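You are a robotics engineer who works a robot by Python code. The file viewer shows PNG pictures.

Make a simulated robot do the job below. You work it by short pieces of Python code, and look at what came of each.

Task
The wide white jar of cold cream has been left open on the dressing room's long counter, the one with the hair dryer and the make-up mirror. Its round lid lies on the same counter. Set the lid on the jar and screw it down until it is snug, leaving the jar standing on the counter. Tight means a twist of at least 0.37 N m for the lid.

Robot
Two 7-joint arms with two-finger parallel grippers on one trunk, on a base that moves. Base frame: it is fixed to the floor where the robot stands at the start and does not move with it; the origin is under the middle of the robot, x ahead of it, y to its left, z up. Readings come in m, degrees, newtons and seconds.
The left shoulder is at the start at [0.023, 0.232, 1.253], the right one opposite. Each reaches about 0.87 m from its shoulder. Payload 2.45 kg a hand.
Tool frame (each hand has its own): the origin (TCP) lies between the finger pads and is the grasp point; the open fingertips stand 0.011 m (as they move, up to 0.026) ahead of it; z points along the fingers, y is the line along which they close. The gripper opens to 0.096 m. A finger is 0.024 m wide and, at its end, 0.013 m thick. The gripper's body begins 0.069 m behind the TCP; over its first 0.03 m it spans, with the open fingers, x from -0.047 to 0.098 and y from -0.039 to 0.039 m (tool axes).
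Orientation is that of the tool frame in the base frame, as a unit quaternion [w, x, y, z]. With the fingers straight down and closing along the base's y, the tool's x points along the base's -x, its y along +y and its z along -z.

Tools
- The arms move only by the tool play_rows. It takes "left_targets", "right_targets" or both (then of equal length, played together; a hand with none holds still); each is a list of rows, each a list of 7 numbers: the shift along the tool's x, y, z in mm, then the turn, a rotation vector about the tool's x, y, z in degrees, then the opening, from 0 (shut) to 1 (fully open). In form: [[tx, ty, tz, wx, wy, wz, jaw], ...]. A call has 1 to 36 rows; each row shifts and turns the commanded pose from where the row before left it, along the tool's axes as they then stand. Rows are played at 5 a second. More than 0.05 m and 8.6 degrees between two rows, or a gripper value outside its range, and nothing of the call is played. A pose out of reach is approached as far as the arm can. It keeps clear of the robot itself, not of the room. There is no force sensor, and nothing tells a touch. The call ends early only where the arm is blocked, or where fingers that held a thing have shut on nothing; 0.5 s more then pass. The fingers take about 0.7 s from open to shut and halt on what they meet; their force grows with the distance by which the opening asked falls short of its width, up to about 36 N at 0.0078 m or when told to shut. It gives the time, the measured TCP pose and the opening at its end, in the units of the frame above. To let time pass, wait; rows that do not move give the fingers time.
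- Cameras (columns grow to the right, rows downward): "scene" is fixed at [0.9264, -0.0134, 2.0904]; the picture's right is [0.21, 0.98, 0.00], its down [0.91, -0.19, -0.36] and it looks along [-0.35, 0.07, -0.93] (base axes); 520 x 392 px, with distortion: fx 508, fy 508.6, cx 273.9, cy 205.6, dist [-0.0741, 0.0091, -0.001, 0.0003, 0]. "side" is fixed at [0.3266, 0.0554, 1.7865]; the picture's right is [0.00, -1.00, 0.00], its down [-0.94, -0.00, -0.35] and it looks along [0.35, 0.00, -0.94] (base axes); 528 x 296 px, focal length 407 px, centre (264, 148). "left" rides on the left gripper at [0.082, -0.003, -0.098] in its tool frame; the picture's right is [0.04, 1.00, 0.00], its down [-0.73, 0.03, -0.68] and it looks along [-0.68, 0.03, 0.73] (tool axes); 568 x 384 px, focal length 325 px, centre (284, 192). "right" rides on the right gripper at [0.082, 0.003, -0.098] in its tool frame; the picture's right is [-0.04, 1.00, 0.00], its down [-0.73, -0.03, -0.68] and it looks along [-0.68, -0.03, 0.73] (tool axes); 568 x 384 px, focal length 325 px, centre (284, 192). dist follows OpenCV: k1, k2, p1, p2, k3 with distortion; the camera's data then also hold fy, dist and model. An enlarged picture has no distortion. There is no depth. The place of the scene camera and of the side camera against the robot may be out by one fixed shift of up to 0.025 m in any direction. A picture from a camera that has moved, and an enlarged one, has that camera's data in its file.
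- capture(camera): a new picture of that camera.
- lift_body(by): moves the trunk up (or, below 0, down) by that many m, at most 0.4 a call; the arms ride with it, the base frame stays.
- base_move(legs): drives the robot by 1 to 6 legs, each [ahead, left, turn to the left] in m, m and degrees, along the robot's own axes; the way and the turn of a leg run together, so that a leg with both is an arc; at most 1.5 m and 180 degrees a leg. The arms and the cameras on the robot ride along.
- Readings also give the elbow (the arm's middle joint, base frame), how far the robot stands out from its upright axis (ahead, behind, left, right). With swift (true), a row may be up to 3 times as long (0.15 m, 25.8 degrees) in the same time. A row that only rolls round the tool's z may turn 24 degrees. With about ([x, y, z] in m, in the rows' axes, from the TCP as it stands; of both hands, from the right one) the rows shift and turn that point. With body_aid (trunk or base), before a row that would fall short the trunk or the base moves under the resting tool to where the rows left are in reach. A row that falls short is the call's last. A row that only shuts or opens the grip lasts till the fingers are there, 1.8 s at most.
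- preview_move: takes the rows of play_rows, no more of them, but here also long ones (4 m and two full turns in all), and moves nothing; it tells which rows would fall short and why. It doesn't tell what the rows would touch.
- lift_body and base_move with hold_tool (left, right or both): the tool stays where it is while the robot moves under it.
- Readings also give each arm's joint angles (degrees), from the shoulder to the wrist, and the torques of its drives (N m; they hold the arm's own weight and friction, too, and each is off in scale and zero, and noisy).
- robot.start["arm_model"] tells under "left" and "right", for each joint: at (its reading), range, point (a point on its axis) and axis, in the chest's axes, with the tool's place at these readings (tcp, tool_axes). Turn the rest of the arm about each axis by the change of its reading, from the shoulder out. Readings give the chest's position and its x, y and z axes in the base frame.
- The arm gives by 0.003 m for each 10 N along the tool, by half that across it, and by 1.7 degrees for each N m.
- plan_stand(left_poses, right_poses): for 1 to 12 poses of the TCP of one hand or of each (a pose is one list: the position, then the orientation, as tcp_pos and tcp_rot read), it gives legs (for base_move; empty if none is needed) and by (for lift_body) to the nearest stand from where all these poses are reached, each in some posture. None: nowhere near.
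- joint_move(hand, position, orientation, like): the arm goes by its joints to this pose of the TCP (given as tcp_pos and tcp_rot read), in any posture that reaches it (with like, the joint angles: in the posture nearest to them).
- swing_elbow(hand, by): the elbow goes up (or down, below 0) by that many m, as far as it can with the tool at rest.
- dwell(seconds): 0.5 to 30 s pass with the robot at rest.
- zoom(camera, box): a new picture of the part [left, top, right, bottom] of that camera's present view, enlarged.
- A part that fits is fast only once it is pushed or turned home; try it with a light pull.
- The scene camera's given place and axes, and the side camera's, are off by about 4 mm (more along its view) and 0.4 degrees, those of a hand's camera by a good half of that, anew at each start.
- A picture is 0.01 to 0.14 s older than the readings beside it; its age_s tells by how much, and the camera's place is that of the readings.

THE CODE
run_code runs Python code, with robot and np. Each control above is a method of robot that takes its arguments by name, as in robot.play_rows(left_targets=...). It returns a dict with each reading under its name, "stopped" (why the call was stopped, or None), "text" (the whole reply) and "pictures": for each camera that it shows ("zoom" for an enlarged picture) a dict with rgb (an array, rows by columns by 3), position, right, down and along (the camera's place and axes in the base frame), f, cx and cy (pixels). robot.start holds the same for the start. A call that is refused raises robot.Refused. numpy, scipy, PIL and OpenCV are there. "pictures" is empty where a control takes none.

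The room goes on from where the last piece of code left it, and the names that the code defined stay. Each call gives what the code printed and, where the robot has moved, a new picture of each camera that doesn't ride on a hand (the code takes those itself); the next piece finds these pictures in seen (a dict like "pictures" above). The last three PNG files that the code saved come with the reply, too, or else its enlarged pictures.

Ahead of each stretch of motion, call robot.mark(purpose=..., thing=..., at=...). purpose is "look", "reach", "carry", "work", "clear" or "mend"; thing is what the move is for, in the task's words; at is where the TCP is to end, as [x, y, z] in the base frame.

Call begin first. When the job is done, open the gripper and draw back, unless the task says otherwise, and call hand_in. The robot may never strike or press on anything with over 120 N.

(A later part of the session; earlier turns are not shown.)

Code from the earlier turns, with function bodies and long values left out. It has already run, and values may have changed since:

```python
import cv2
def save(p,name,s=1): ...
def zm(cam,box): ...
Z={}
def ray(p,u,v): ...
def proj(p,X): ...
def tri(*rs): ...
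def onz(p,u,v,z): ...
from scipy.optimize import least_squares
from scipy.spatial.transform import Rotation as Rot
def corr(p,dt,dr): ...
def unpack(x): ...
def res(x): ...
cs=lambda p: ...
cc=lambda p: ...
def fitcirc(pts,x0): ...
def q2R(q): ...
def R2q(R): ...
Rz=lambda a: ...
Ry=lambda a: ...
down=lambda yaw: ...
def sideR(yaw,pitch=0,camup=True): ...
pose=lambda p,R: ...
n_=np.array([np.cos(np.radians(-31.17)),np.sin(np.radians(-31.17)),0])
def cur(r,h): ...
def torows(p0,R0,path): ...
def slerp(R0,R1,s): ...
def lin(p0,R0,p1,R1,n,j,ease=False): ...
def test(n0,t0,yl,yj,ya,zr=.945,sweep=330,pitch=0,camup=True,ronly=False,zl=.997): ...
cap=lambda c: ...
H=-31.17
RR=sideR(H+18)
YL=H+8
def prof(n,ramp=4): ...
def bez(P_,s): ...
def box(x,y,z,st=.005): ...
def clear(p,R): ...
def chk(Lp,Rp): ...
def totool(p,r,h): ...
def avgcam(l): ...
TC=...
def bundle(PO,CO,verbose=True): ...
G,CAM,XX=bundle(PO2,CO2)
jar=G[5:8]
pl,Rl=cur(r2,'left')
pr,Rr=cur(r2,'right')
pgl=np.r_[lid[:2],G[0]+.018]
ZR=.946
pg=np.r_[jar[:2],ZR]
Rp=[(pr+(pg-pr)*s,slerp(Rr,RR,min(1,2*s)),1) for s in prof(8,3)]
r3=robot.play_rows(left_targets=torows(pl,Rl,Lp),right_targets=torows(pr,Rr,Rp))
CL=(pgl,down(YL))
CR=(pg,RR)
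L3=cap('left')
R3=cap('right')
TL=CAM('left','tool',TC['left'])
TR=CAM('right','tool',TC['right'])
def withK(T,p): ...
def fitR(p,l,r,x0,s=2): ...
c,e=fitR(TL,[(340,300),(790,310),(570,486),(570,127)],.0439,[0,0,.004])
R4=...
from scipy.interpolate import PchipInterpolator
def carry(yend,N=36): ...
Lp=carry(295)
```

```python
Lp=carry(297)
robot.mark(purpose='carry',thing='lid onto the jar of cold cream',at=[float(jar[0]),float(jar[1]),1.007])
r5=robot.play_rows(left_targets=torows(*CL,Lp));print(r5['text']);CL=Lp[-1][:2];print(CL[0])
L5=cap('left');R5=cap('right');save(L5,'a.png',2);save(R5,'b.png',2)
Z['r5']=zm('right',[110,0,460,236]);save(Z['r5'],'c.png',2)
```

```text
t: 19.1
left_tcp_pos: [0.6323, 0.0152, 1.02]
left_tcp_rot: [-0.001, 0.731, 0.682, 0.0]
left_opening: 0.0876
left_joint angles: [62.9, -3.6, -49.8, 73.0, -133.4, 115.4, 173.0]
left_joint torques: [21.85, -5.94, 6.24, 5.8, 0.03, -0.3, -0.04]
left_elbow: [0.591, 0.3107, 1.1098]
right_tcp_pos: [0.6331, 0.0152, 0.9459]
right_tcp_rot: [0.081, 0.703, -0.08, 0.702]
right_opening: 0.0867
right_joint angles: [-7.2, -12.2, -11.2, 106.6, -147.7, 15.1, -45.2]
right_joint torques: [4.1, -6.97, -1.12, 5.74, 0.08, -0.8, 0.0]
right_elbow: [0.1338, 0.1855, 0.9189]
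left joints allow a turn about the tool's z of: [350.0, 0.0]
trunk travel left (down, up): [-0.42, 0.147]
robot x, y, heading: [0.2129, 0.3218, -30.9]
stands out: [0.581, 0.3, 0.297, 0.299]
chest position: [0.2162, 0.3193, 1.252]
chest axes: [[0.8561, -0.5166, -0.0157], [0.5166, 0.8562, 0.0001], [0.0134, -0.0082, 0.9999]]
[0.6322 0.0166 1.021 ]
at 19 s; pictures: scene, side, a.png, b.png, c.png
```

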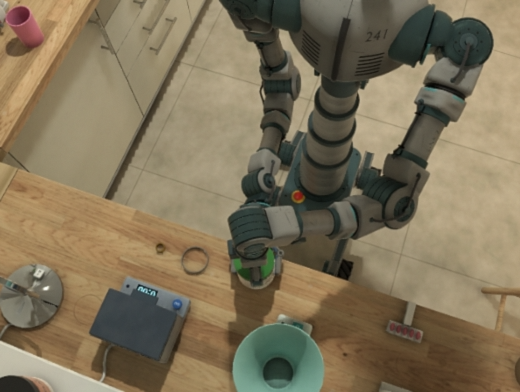

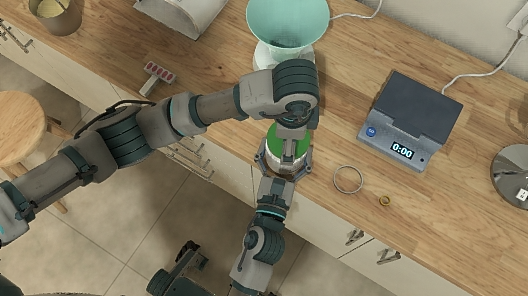

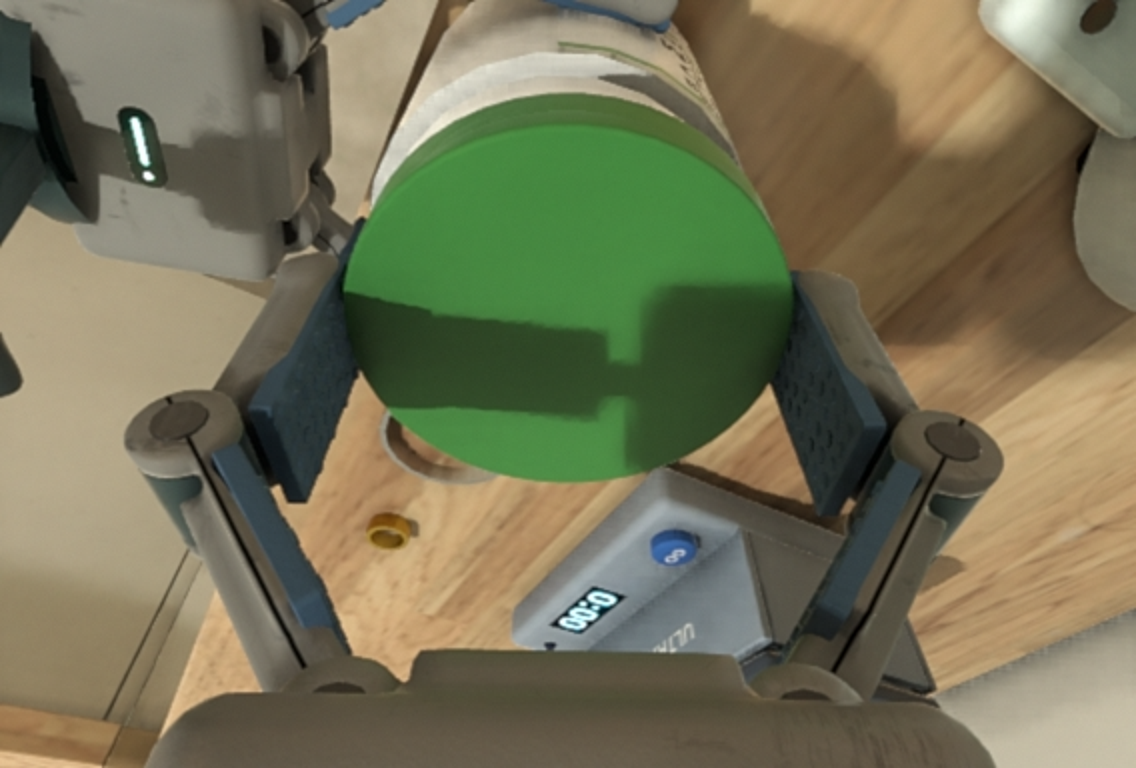

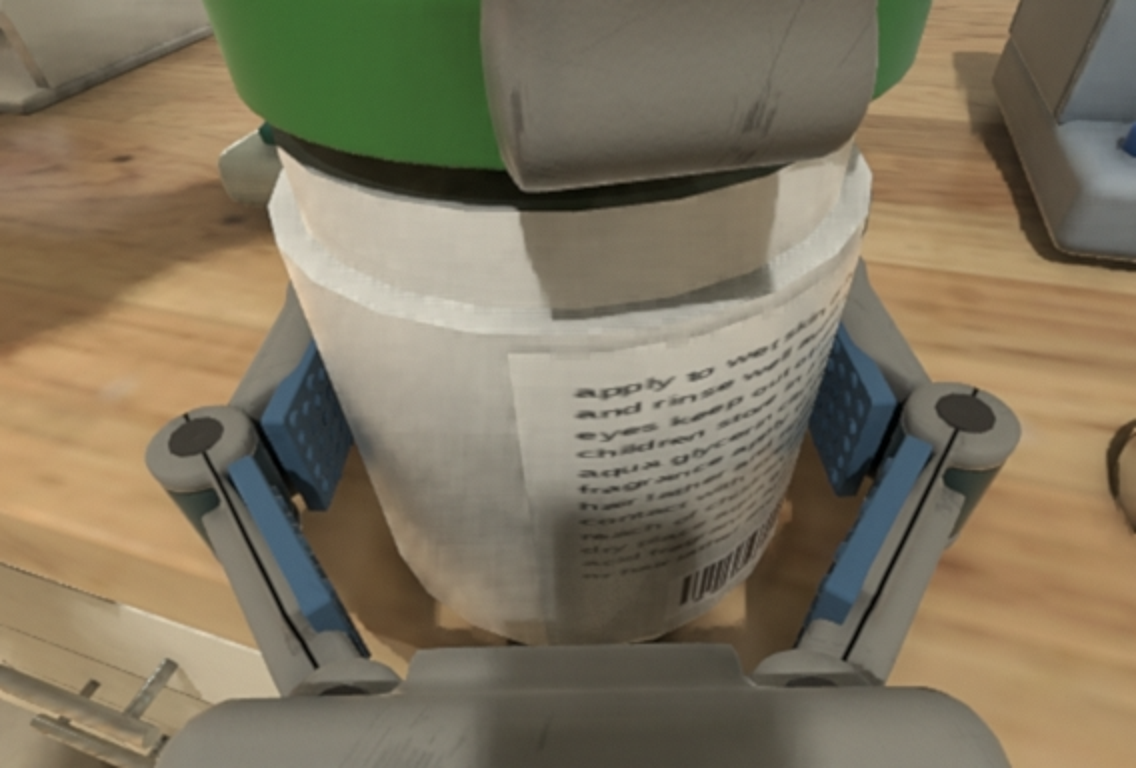

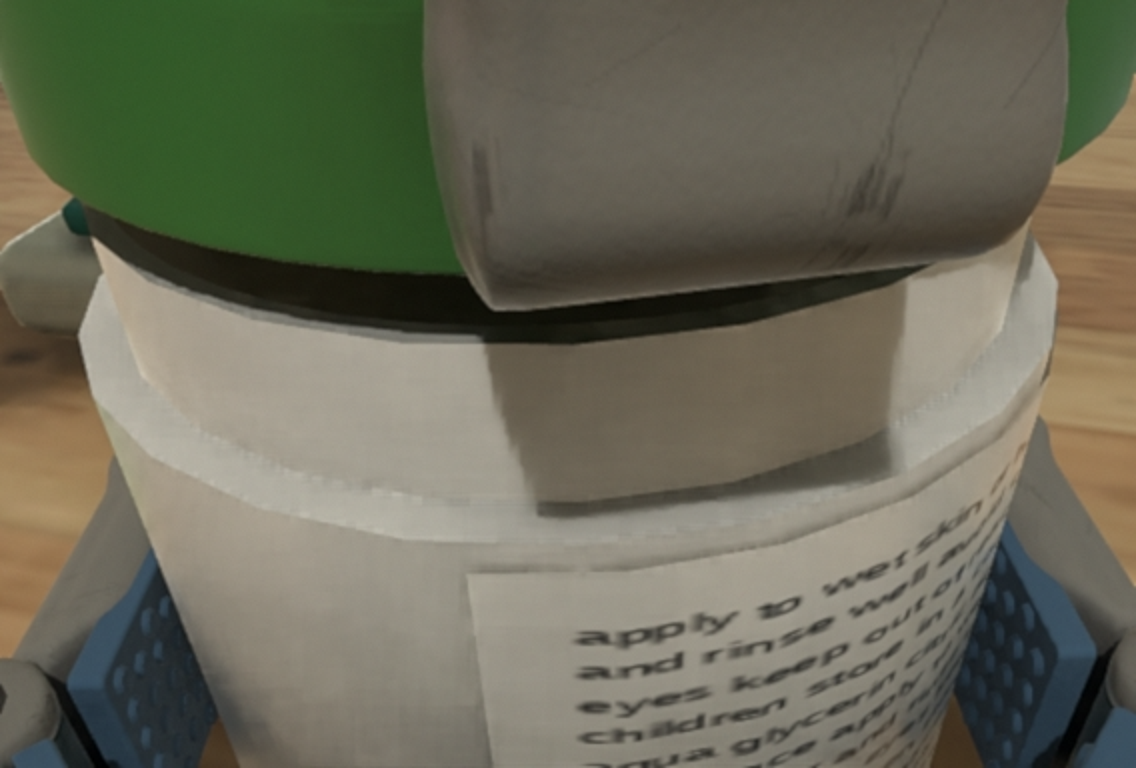

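```python
def world(T,p,pose_):
    t,R=pose_;q=withK(T,p);q['position']=t+R@T['position']
    for a in('right','down','along'):q[a]=R@T[a]
    return q
WR=lambda p:world(TR,p,CR)
rim,e=fitR(WR(R4),[(268,118),(864,92),(570,212),(420,20),(760,14),(365,191)],.0399,jar);print('rim',rim,e)
q=WR(Z['r5'])
print('sh',fitR(q,[(79,335),(1057,290),(405,540),(250,503),(135,450),(760,522)],.044,[*jar[:2],.985]))
print('lid',fitR(q,[(30,157),(75,197),(200,243),(330,268),(450,275),(1062,164),(1103,133)],.0439,[*jar[:2],1.002]))
def cyl(p,l,r,x0):
    def f(x):
        o_=[]
        for u,v in l:
            o,d=ray(p,u/2,v/2);d2=d[:2]/np.linalg.norm(d[:2]);w=x-o[:2];o_.append(abs(w[0]*d2[1]-w[1]*d2[0])-r)
        return o_
    o=least_squares(f,x0);return o.x,np.std(o.fun)
print('lid cyl',cyl(WR(R5),[(205,2),(236,85),(932,2),(918,50)],.0439,jar[:2]))
print('neck cyl',cyl(q,[(100,262),(136,362),(1026,240),(1005,320)],.0399,jar[:2]))
Z['l5']=zm('left',[160,0,410,140]);save(Z['l5'],'a.png',2)
q=world(TL,L5,CL)
print('left: sh',fitR(q,[(570,54),(470,70),(410,122),(375,180),(650,72),(710,122)],.044,[*jar[:2],.985]),'lid',fitR(q,[(344,295),(794,305),(570,483),(570,124)],.0439,[*jar[:2],1.017]))
def overlay(p,circs,s=2):
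    im=cv2.resize(p['rgb'],None,fx=s,fy=s,interpolation=cv2.INTER_CUBIC)
    for c,r in circs:
        a=np.linspace(0,2*np.pi,90);uv=proj(p,np.array(c)+r*np.c_[np.cos(a),np.sin(a),0*a])*s
        for u,v in uv:cv2.circle(im,(int(u),int(v)),1,(255,0,0),-1)
    return im
save(overlay(world(TL,Z['l5'],CL),[([*jar[:2],.9852],.044),([*jar[:2],1.003],.0439)]),'b.png')
```

```text
rim [0.6322 0.0162 0.9975] 0.00022766726628198146
sh (array([0.6324, 0.0164, 0.9852]), np.float64(0.00017673129416951442))
lid (array([0.634 , 0.0146, 1.0026]), np.float64(0.00011872154224531763))
lid cyl (array([0.6343, 0.0145]), np.float64(1.9794697817409695e-05))
neck cyl (array([0.6324, 0.0162]), np.float64(4.615774122280625e-06))
left: sh (array([0.6303, 0.0164, 0.9824]), np.float64(0.0003395312795933081)) lid (array([0.6323, 0.0158, 1.0164]), np.float64(1.9012465002587732e-05))
at 19 s; pictures: a.png, b.png
```

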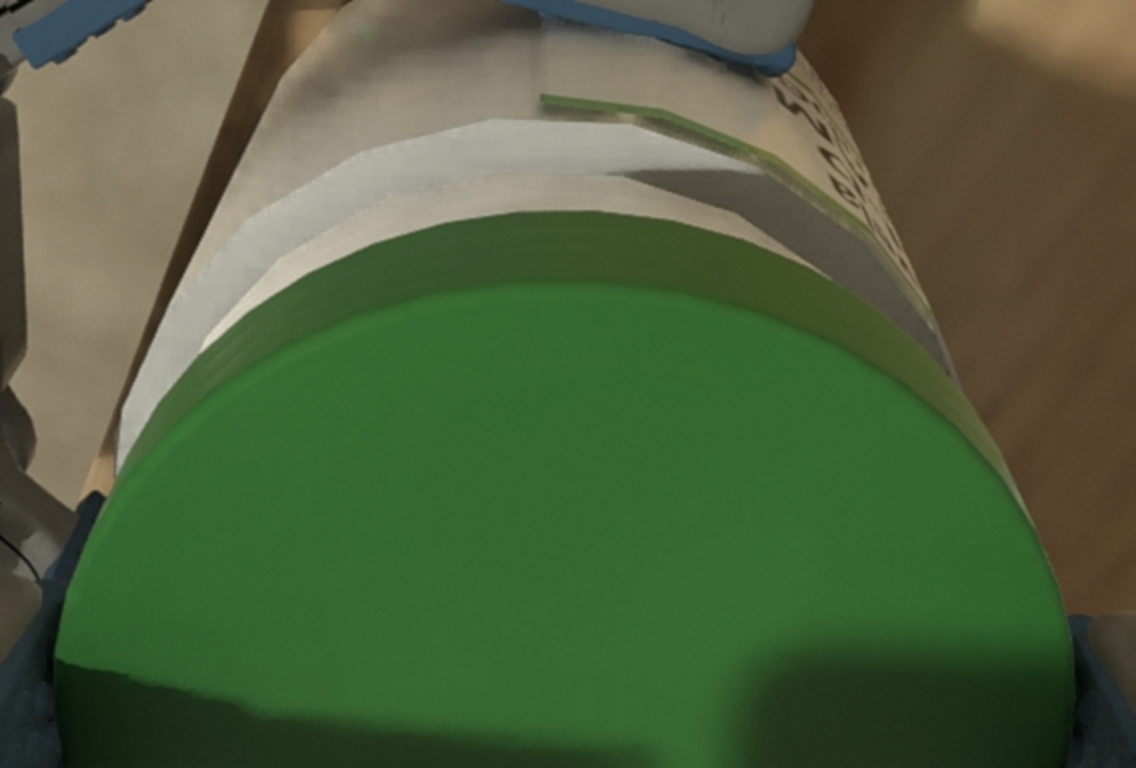

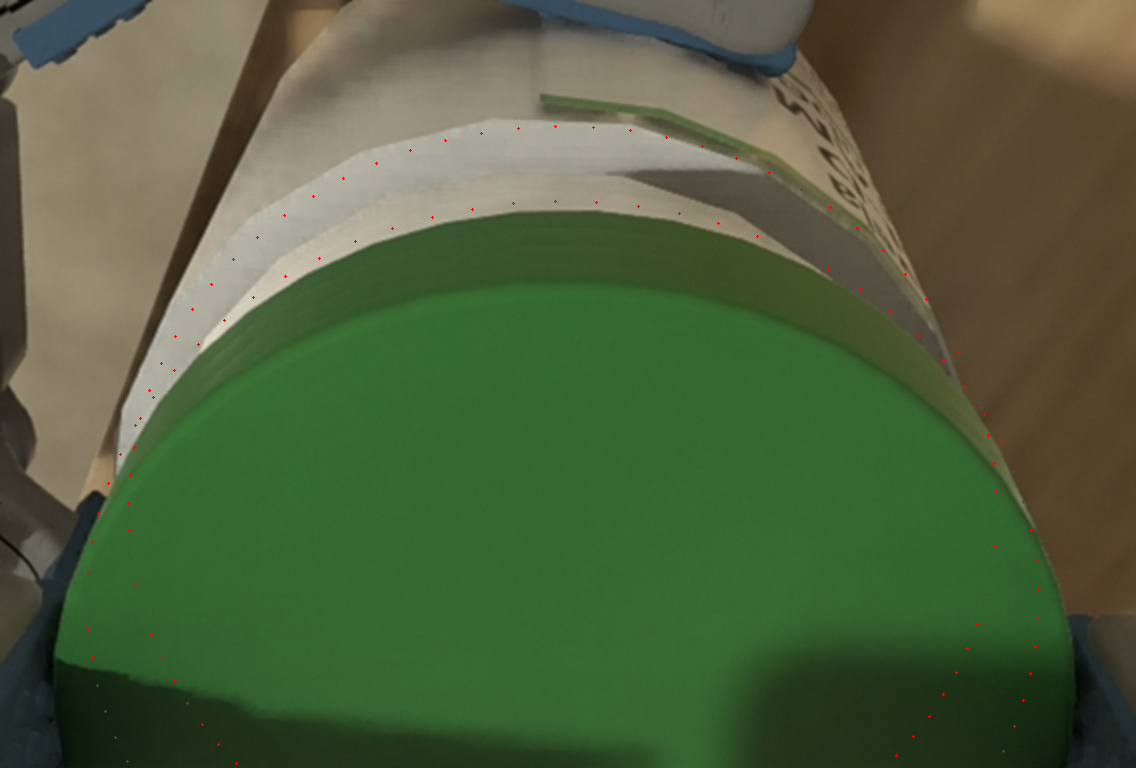

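```python
off=np.array([-.0008,0,0]);yaw=H+297
ax=(CL[0]+CL[1]@off)[:2]+[-.0019,.0016]
def lp(yaw,z,j=.8,a=None):
    R=down(yaw);return (np.r_[ax if a is None else a,z]-R@off,R,j)
Lp=[lp(yaw,z) for z in(1.0195,1.0175,1.015,1.0125,1.010,1.008)]
robot.mark(purpose='carry',thing='lid onto the jar of cold cream',at=[float(x) for x in Lp[-1][0]])
r6=robot.play_rows(left_targets=torows(*CL,Lp));print(r6['text']);CL=Lp[-1][:2];print(CL[0])
L6=cap('left');R6=cap('right');save(L6,'a.png',2)
Z['r6']=zm('right',[110,0,460,236]);save(overlay(WR(Z['r6']),[([.6324,.0163,.9852],.044),([.6324,.0163,.9896],.0439)]),'b.png')
```

```text
t: 19.4
left_tcp_pos: [0.6323, 0.0151, 1.0201]
left_tcp_rot: [-0.001, 0.733, 0.681, -0.001]
left_opening: 0.0876
left_joint angles: [63.0, -3.6, -49.8, 73.0, -133.3, 115.4, 172.9]
left_joint torques: [22.11, -6.27, 6.51, 5.22, -0.04, -0.28, -0.08]
left_elbow: [0.591, 0.3107, 1.1098]
left hand out of reach, approached as far as the arm can: row 1 (row 1: joint 6, 7 at its end (1 is at the shoulder); short by 0.004 m and 0.0 degrees)
right_tcp_pos: [0.6331, 0.0152, 0.9459]
right_tcp_rot: [0.082, 0.703, -0.08, 0.702]
right_opening: 0.0867
right_joint angles: [-7.2, -12.2, -11.2, 106.6, -147.7, 15.1, -45.2]
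right_joint torques: [4.36, -5.7, -0.69, 5.36, 0.19, -1.03, 0.04]
right_elbow: [0.1338, 0.1855, 0.9189]
left joints allow a turn about the tool's z of: [350.0, 0.0]
trunk travel left (down, up): [-0.42, 0.147]
robot x, y, heading: [0.2129, 0.3218, -30.9]
stands out: [0.581, 0.3, 0.296, 0.299]
chest position: [0.2162, 0.3193, 1.252]
chest axes: [[0.8561, -0.5166, -0.0157], [0.5167, 0.8562, 0.0001], [0.0134, -0.0082, 0.9999]]
[0.6303 0.0182 1.008 ]
at 19 s; pictures: scene, side, a.png, b.png
```

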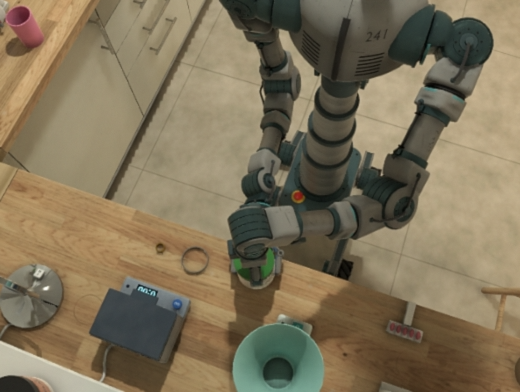

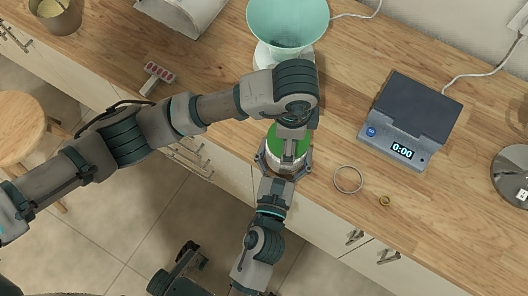

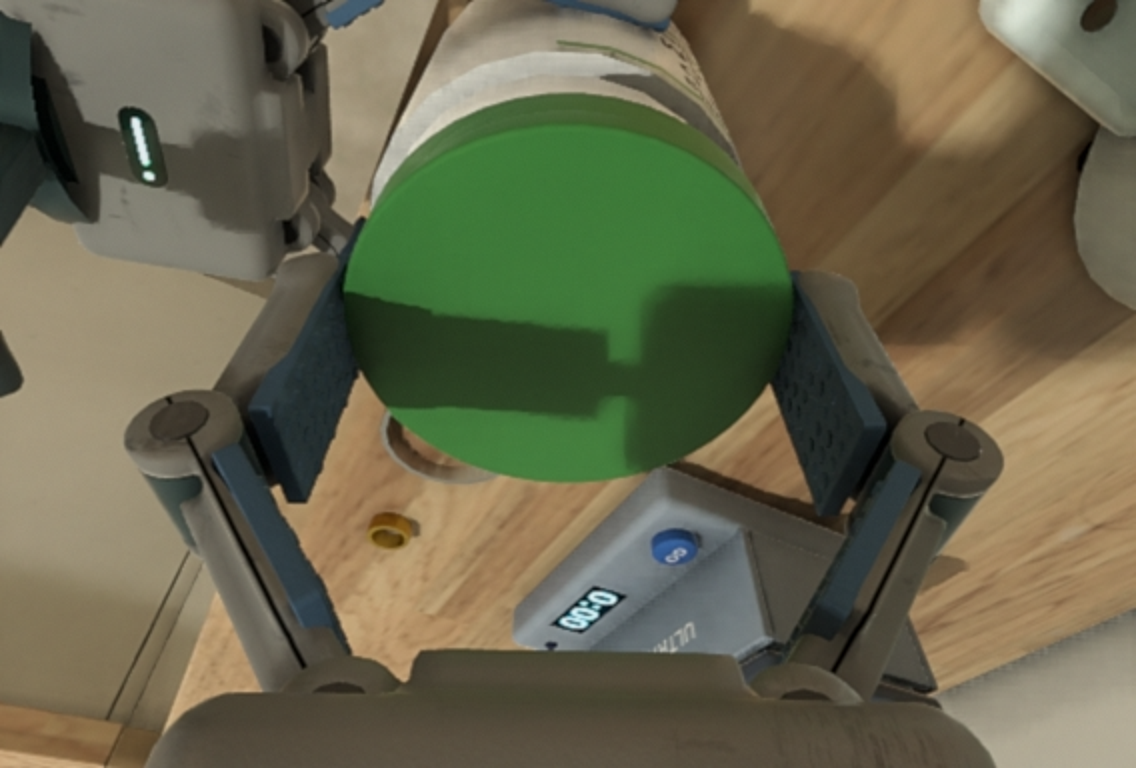

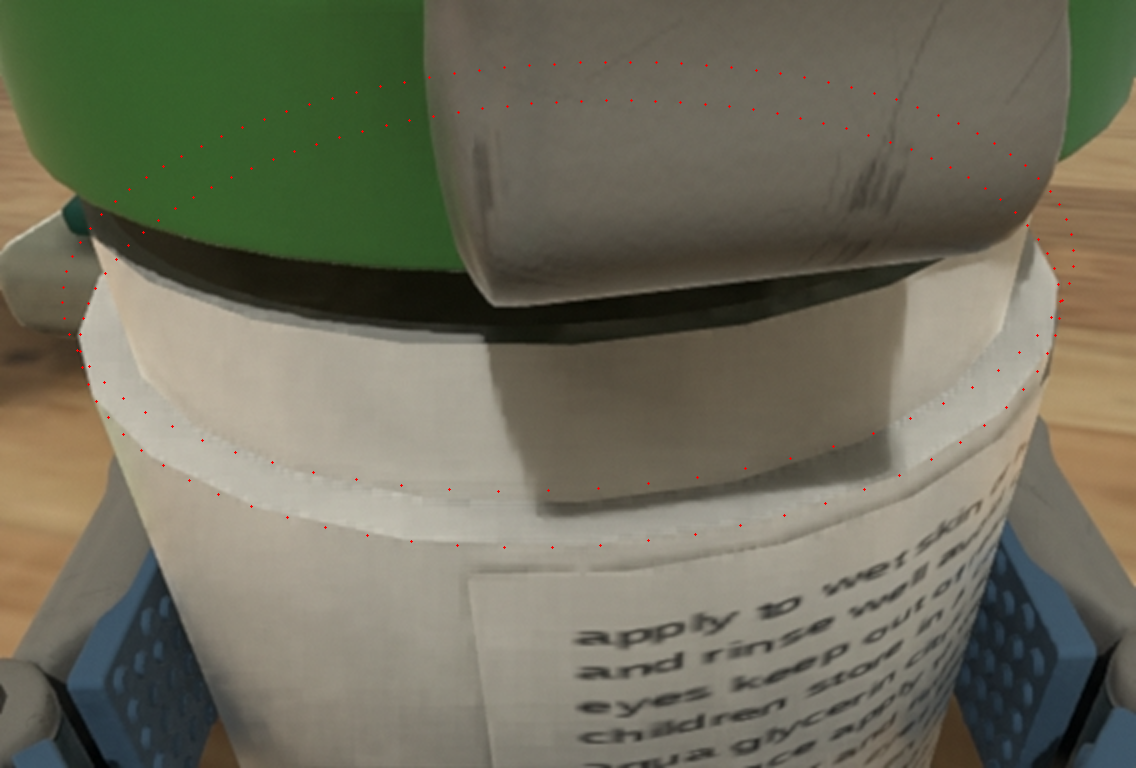

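```python
CL=(np.r_[jar[:2],1.021],down(yaw))
Lp=[lp(yaw-5,1.0195),lp(yaw-8,1.018)]
full=Lp+[lp(yaw-8,z) for z in(1.015,1.012,1.008)]
t=robot.preview_move(left_targets=torows(*CL,full))['text'];print(t)
if t.startswith('every'):
    robot.mark(purpose='carry',thing='lid onto the jar of cold cream',at=[float(x) for x in full[-1][0]])
    r7=robot.play_rows(left_targets=torows(*CL,Lp));print(r7['text']);CL=Lp[-1][:2];print(CL[0]);yaw-=8
    L7=cap('left');R7=cap('right');save(L7,'a.png',2)
    save(overlay(WR(R7),[([.6324,.0163,.9852],.044),([.6324,.0163,.9996],.0439)]),'b.png')
```

```text
every row is in reach
t: 20.2
left_tcp_pos: [0.6305, 0.016, 1.0171]
left_tcp_rot: [-0.001, 0.779, 0.627, -0.001]
left_opening: 0.0876
left_joint angles: [63.3, -2.9, -51.4, 73.4, -131.7, 114.6, 165.7]
left_joint torques: [21.98, -5.03, 6.52, 6.26, -0.07, -0.34, -0.01]
left_elbow: [0.5963, 0.3116, 1.1145]
right_tcp_pos: [0.633, 0.0151, 0.9459]
right_tcp_rot: [0.083, 0.703, -0.081, 0.702]
right_opening: 0.0867
right_joint angles: [-7.2, -12.2, -11.2, 106.6, -147.7, 15.0, -45.2]
right_joint torques: [4.21, -6.53, -1.17, 5.65, 0.01, -0.42, 0.02]
right_elbow: [0.1338, 0.1855, 0.9189]
left joints allow a turn about the tool's z of: [340.0, 0.0]
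trunk travel left (down, up): [-0.42, 0.147]
robot x, y, heading: [0.2128, 0.3218, -30.9]
stands out: [0.582, 0.3, 0.297, 0.299]
chest position: [0.2162, 0.3193, 1.252]
chest axes: [[0.856, -0.5167, -0.0157], [0.5167, 0.8561, 0.0001], [0.0134, -0.0082, 0.9999]]
[0.6304 0.0182 1.018 ]
at 20 s; pictures: scene, side, a.png, b.png
```

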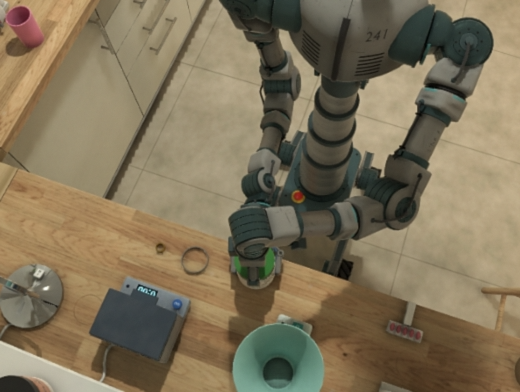

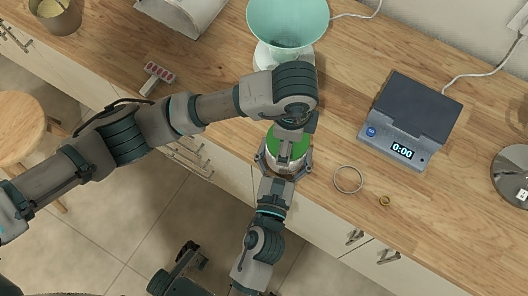

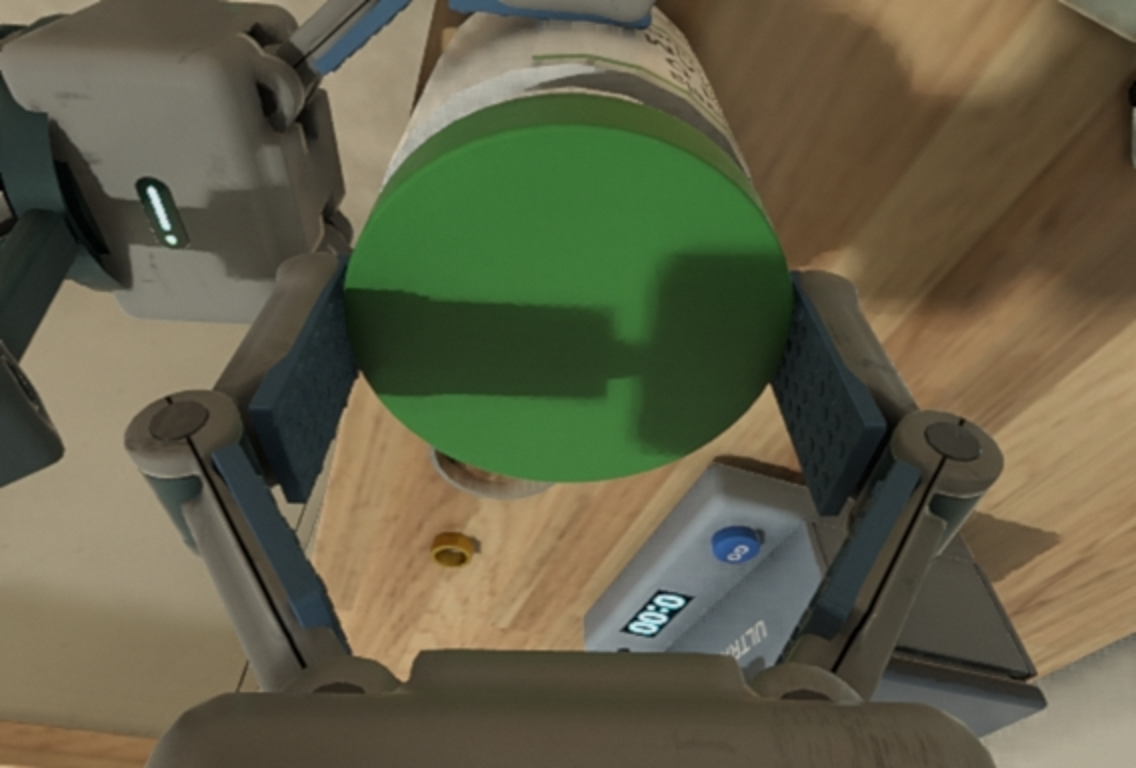

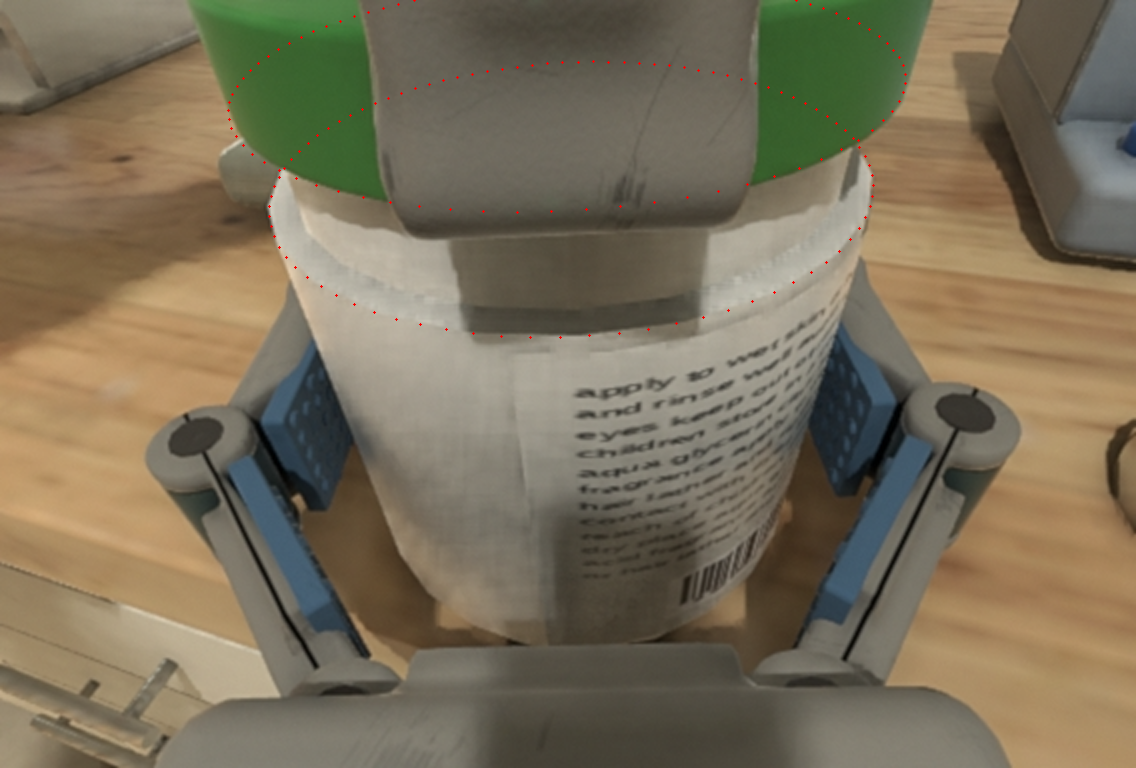

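```python
JC=np.array([.6324,.0163])
def lidz(p):
    im=p['rgb'].astype(float);g=im[...,1]-(im[...,0]+im[...,2])/2;m=g>0.25*im[...,1]+4
    q=WR(p);out=[]
    for a in np.arange(-50,51,10):
        d=Rz(a)@(-RR[:,2]);zs=np.arange(.975,1.004,.0001)
        uv=proj(q,np.c_[np.tile(JC+d[:2]*.0439,(len(zs),1)),zs])
        gg=cv2.remap((g/(im[...,1]+10)).astype(np.float32),(uv[:,0]-.5).astype(np.float32)[None],(uv[:,1]-.5).astype(np.float32)[None],cv2.INTER_LINEAR)[0]
        i=np.where(gg>.25)[0];out.append(round(float(zs[i[0]]),4) if len(i) else None)
    return out
def shift(p,ref,b):
    f=lambda a:cv2.cvtColor(a['rgb'],cv2.COLOR_RGB2GRAY).astype(np.float32)
    hp=lambda a:a-cv2.GaussianBlur(a,(0,0),4)
    A=hp(f(p));T=hp(f(ref))[b[1]:b[3],b[0]:b[2]];m=cv2.matchTemplate(A,T,cv2.TM_CCOEFF_NORMED);y,x=np.unravel_index(m.argmax(),m.shape)
    sub=lambda a,b_,c:.5*(a-c)/(a-2*b_+c)
    try:return round(float(x-b[0]+sub(*m[y,x-1:x+2])),1),round(float(y-b[1]+sub(*m[y-1:y+2,x])),1),round(float(m.max()),2)
    except Exception:return x-b[0],y-b[1]
def status(r,pics=True):
    global Ln,Rn
    Ln=cap('left');Rn=cap('right');t,R=cur(r,'left')
    print('stopped',r['stopped'],[k for k in r if 'reach' in k],'| pos err mm',(t-CL[0])*1000,'rot err',Rot.from_matrix(R@CL[1].T).as_rotvec(degrees=True))
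    print(' L q',r['left_joint angles'],'tau',r['left_joint torques'],'open',r['left_opening'])
    print(' R tau',r['right_joint torques'],'open',r['right_opening'],'rot err',Rot.from_matrix(cur(r,'right')[1]@RR.T).as_rotvec(degrees=True))
    print(' lid edge z',lidz(Rn),'label shift',shift(Rn,R4,(280,175,350,250)),'backgr',shift(Rn,R4,(492,40,556,132)))
    if pics:save(Ln,'a.png',2);save(Rn,'b.png',2)
print(lidz(R7))
Lp=[lp(yaw,z) for z in(1.0155,1.013,1.0105,1.008)]
r8=robot.play_rows(left_targets=torows(*CL,Lp));CL=Lp[-1][:2];status(r8)
```

```text
[1.0016, 1.0003, 1.0, None, None, None, None, None, 0.9994, 0.9995, 0.9998]
stopped None [] | pos err mm [ 0.6344 -1.8706 -0.7   ] rot err [ 0.      0.     -0.0092]
 L q [62.5, -2.7, -51.9, 73.3, -132.1, 113.6, 165.6] tau [20.47, -5.39, 5.86, 5.89, 0.01, -0.68, -0.07] open 0.0876
 R tau [4.35, -5.82, -1.63, 6.26, 0.28, -0.88, 0.14] open 0.0867 rot err [-0.1517  0.0991  0.0154]
 lid edge z [0.9905, 0.9898, 0.9896, None, None, None, None, None, 0.9893, 0.9895, 0.9901] label shift (-0.1, -0.0, 0.94) backgr (-0.5, 0.3, 0.95)
at 21 s; pictures: scene, side, a.png, b.png
```

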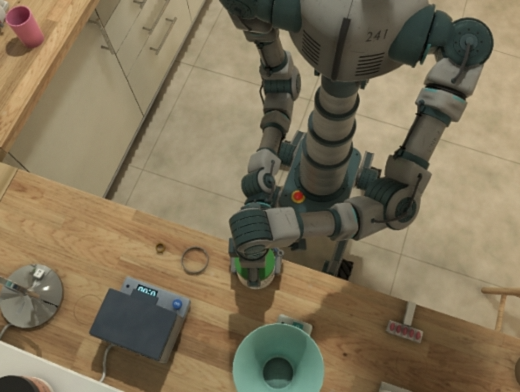

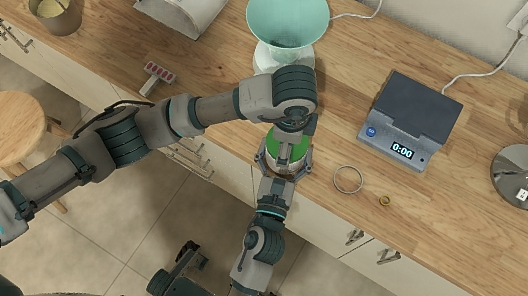

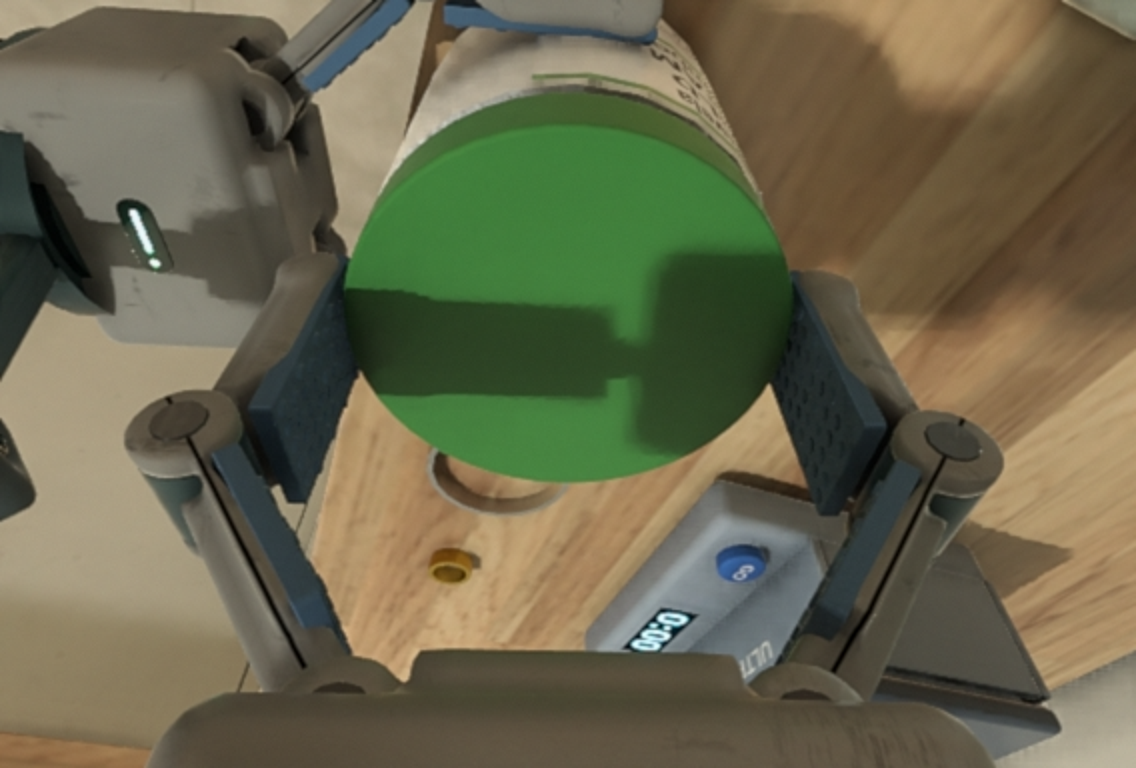

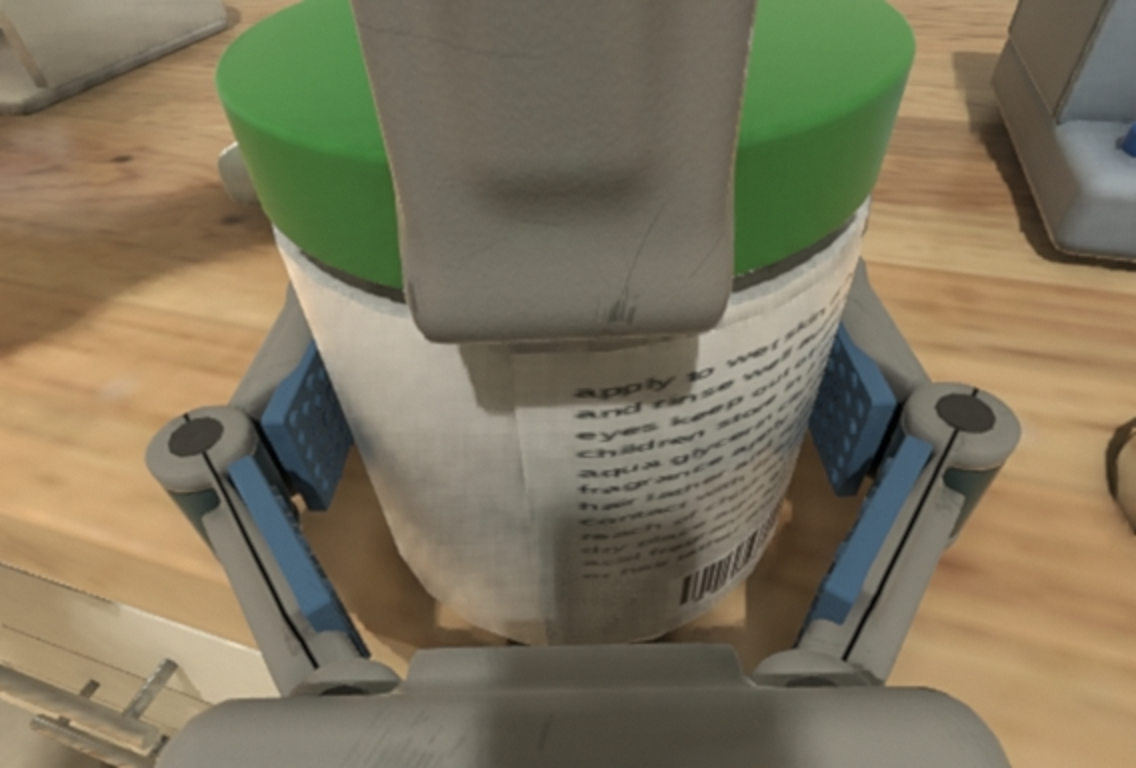

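```python
Lp=[lp(yaw,z) for z in(1.0063,1.0048)]
r9=robot.play_rows(left_targets=torows(*CL,Lp));CL=Lp[-1][:2];status(r9)
```

```text
stopped None [] | pos err mm [ 0.5344 -1.9706  2.4   ] rot err [ 0.      0.     -0.0092]
 L q [62.5, -2.7, -52.0, 73.2, -132.2, 113.5, 165.6] tau [17.22, -5.78, 4.69, 4.01, -0.01, -0.9, -0.05] open 0.0876
 R tau [4.56, -8.1, -1.48, 6.12, 0.05, -0.43, -0.06] open 0.0867 rot err [-0.1517  0.0991  0.0154]
 lid edge z [0.9904, 0.9897, 0.9896, None, None, None, None, None, 0.9893, 0.9895, 0.9902] label shift (-0.1, -0.1, 0.94) backgr (-0.7, -0.2, 0.96)
at 22 s; pictures: scene, side, a.png, b.png
```

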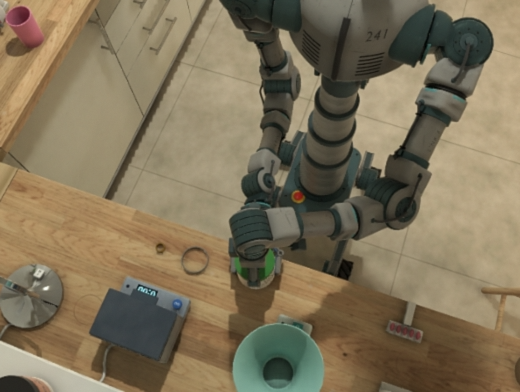

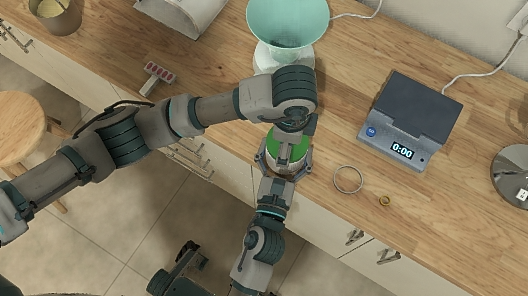

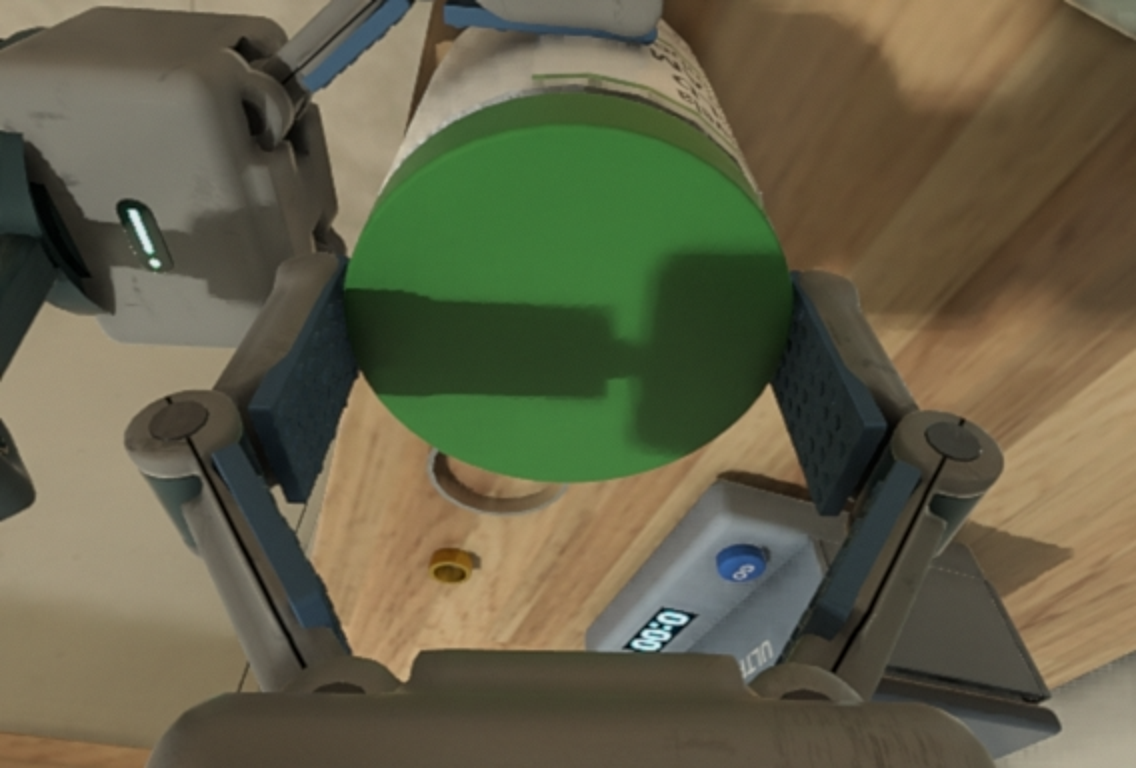

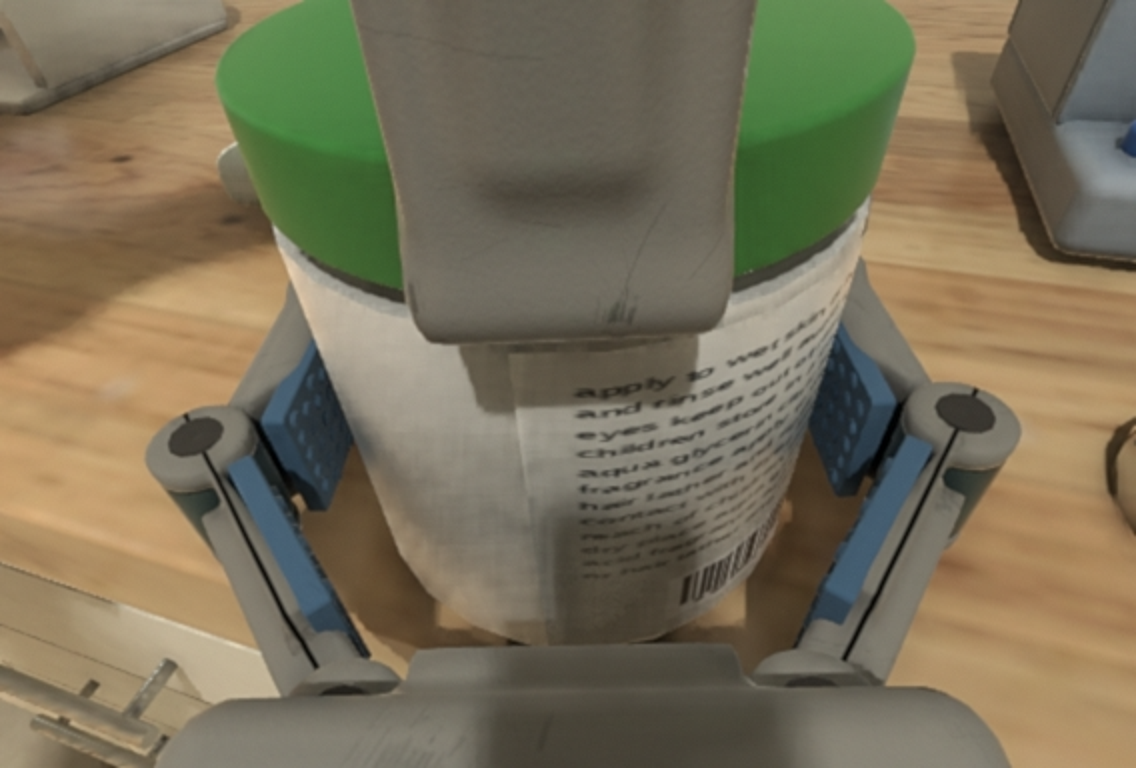

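```python
zc=1.0048;turned=0
def screw(deg,dz,step=8.5):
    global yaw,zc,CL,turned
    n=int(np.ceil(deg/step-1e-6));Lp=[lp(yaw-deg*i/n,zc-dz*i/n) for i in range(1,n+1)]
    rows=torows(*CL,Lp);t=robot.preview_move(left_targets=rows)['text']
    assert t.startswith('every'),t
    r=robot.play_rows(left_targets=rows);CL=Lp[-1][:2];yaw-=deg;zc-=dz;turned+=deg
    print('turned',turned);status(r);return r
robot.mark(purpose='work',thing='screw the lid down on the jar of cold cream',at=[float(ax[0]),float(ax[1]),1.004])
r10=screw(178,.001)
```

```text
turned 178
stopped None [] | pos err mm [ 1.9443 -1.8011  0.7   ] rot err [-0.0879 -0.0736  0.2656]
 L q [80.4, 5.2, -80.9, 73.3, -102.5, 94.5, -2.0] tau [21.95, -4.38, 8.54, 2.08, -0.21, -1.07, -0.09] open 0.0876
 R tau [4.23, -7.04, -2.58, 6.21, 0.26, -0.28, 0.05] open 0.0867 rot err [-0.2321  0.1083 -0.226 ]
 lid edge z [0.989, 0.9879, 0.9877, 0.9876, None, None, None, None, 0.9876, 0.9876, 0.9885] label shift (-0.2, -0.1, 0.93) backgr (-1.3, 0.2, 0.95)
at 26 s; pictures: scene, side, a.png, b.png
```

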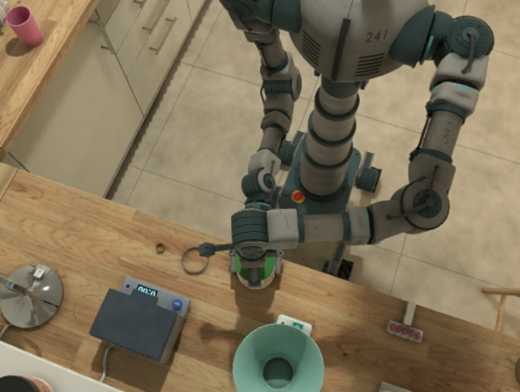

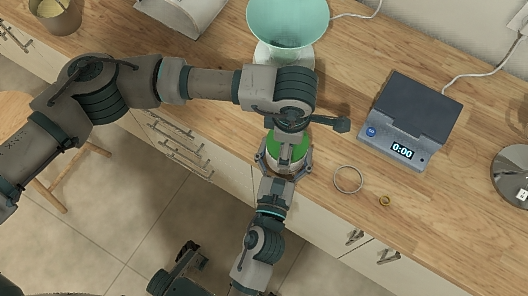

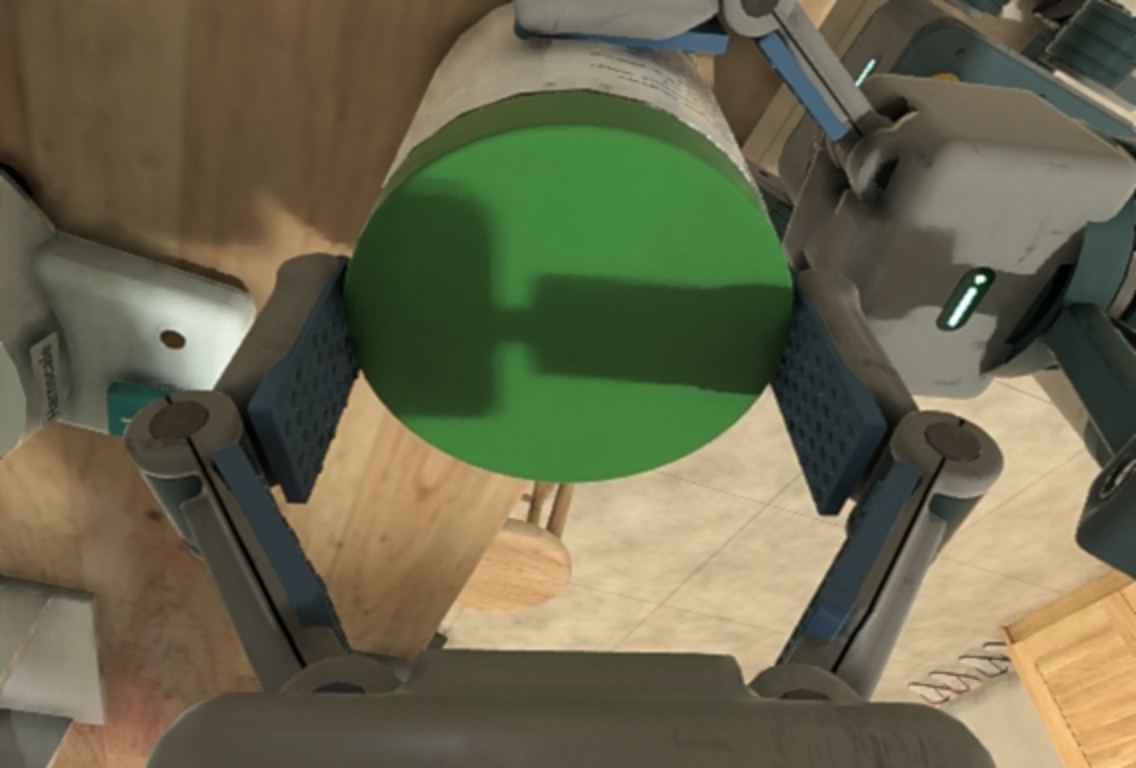

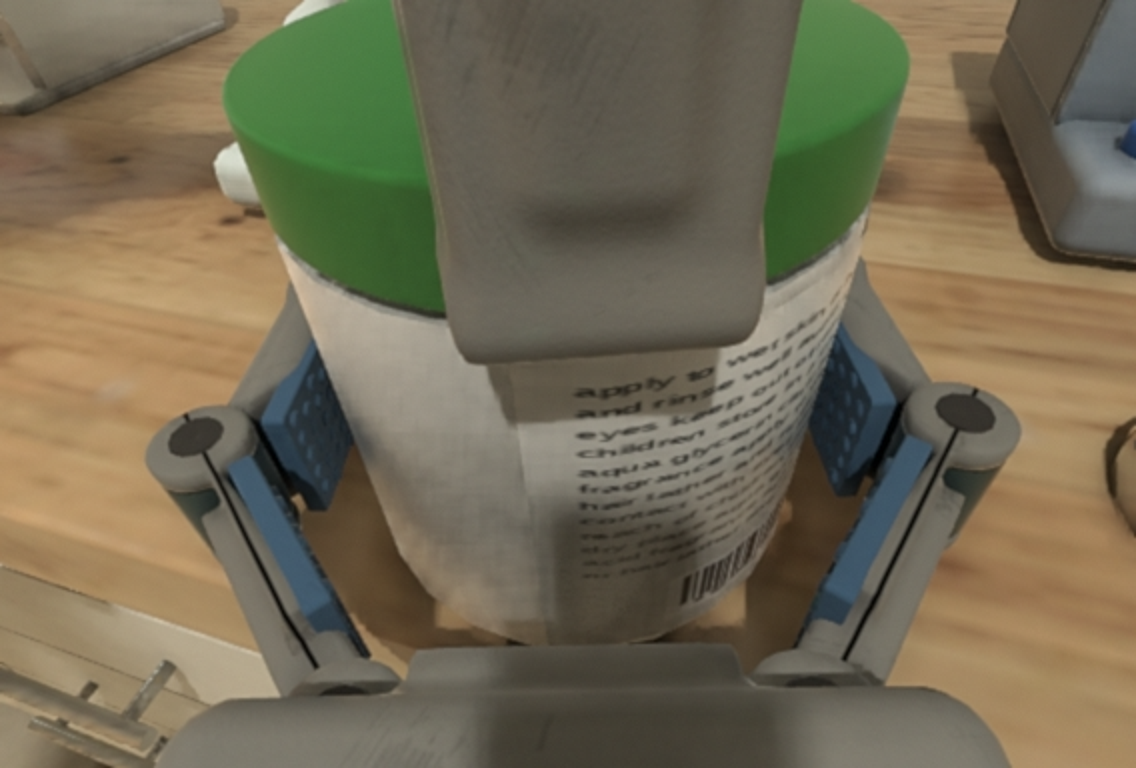

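```python
r11=screw(85,.001)
while abs(r11['left_joint torques'][6])<.2 and r11['left_joint angles'][6]>-156 and not r11['stopped']:
    r11=screw(14,.00015)
```

```text
turned 263
stopped None [] | pos err mm [ 1.9998 -1.9607  2.4   ] rot err [-0.1093  0.1197  1.0424]
 L q [83.4, 5.6, -85.5, 73.2, -98.2, 91.4, -85.9] tau [22.29, -3.67, 9.68, 2.24, -0.18, -0.56, -0.66] open 0.0876
 R tau [3.88, -6.46, -2.54, 6.04, 0.32, -0.22, 0.09] open 0.0867 rot err [-0.1609  0.0186 -1.1202]
 lid edge z [0.9885, 0.9872, 0.9869, 0.9868, 0.9867, 0.9864, 0.9866, 0.9867, 0.9867, 0.9868, 0.988] label shift (-0.3, -0.3, 0.96) backgr (-5.0, -1.4, 0.9)
at 29 s; pictures: scene, side, a.png, b.png
```

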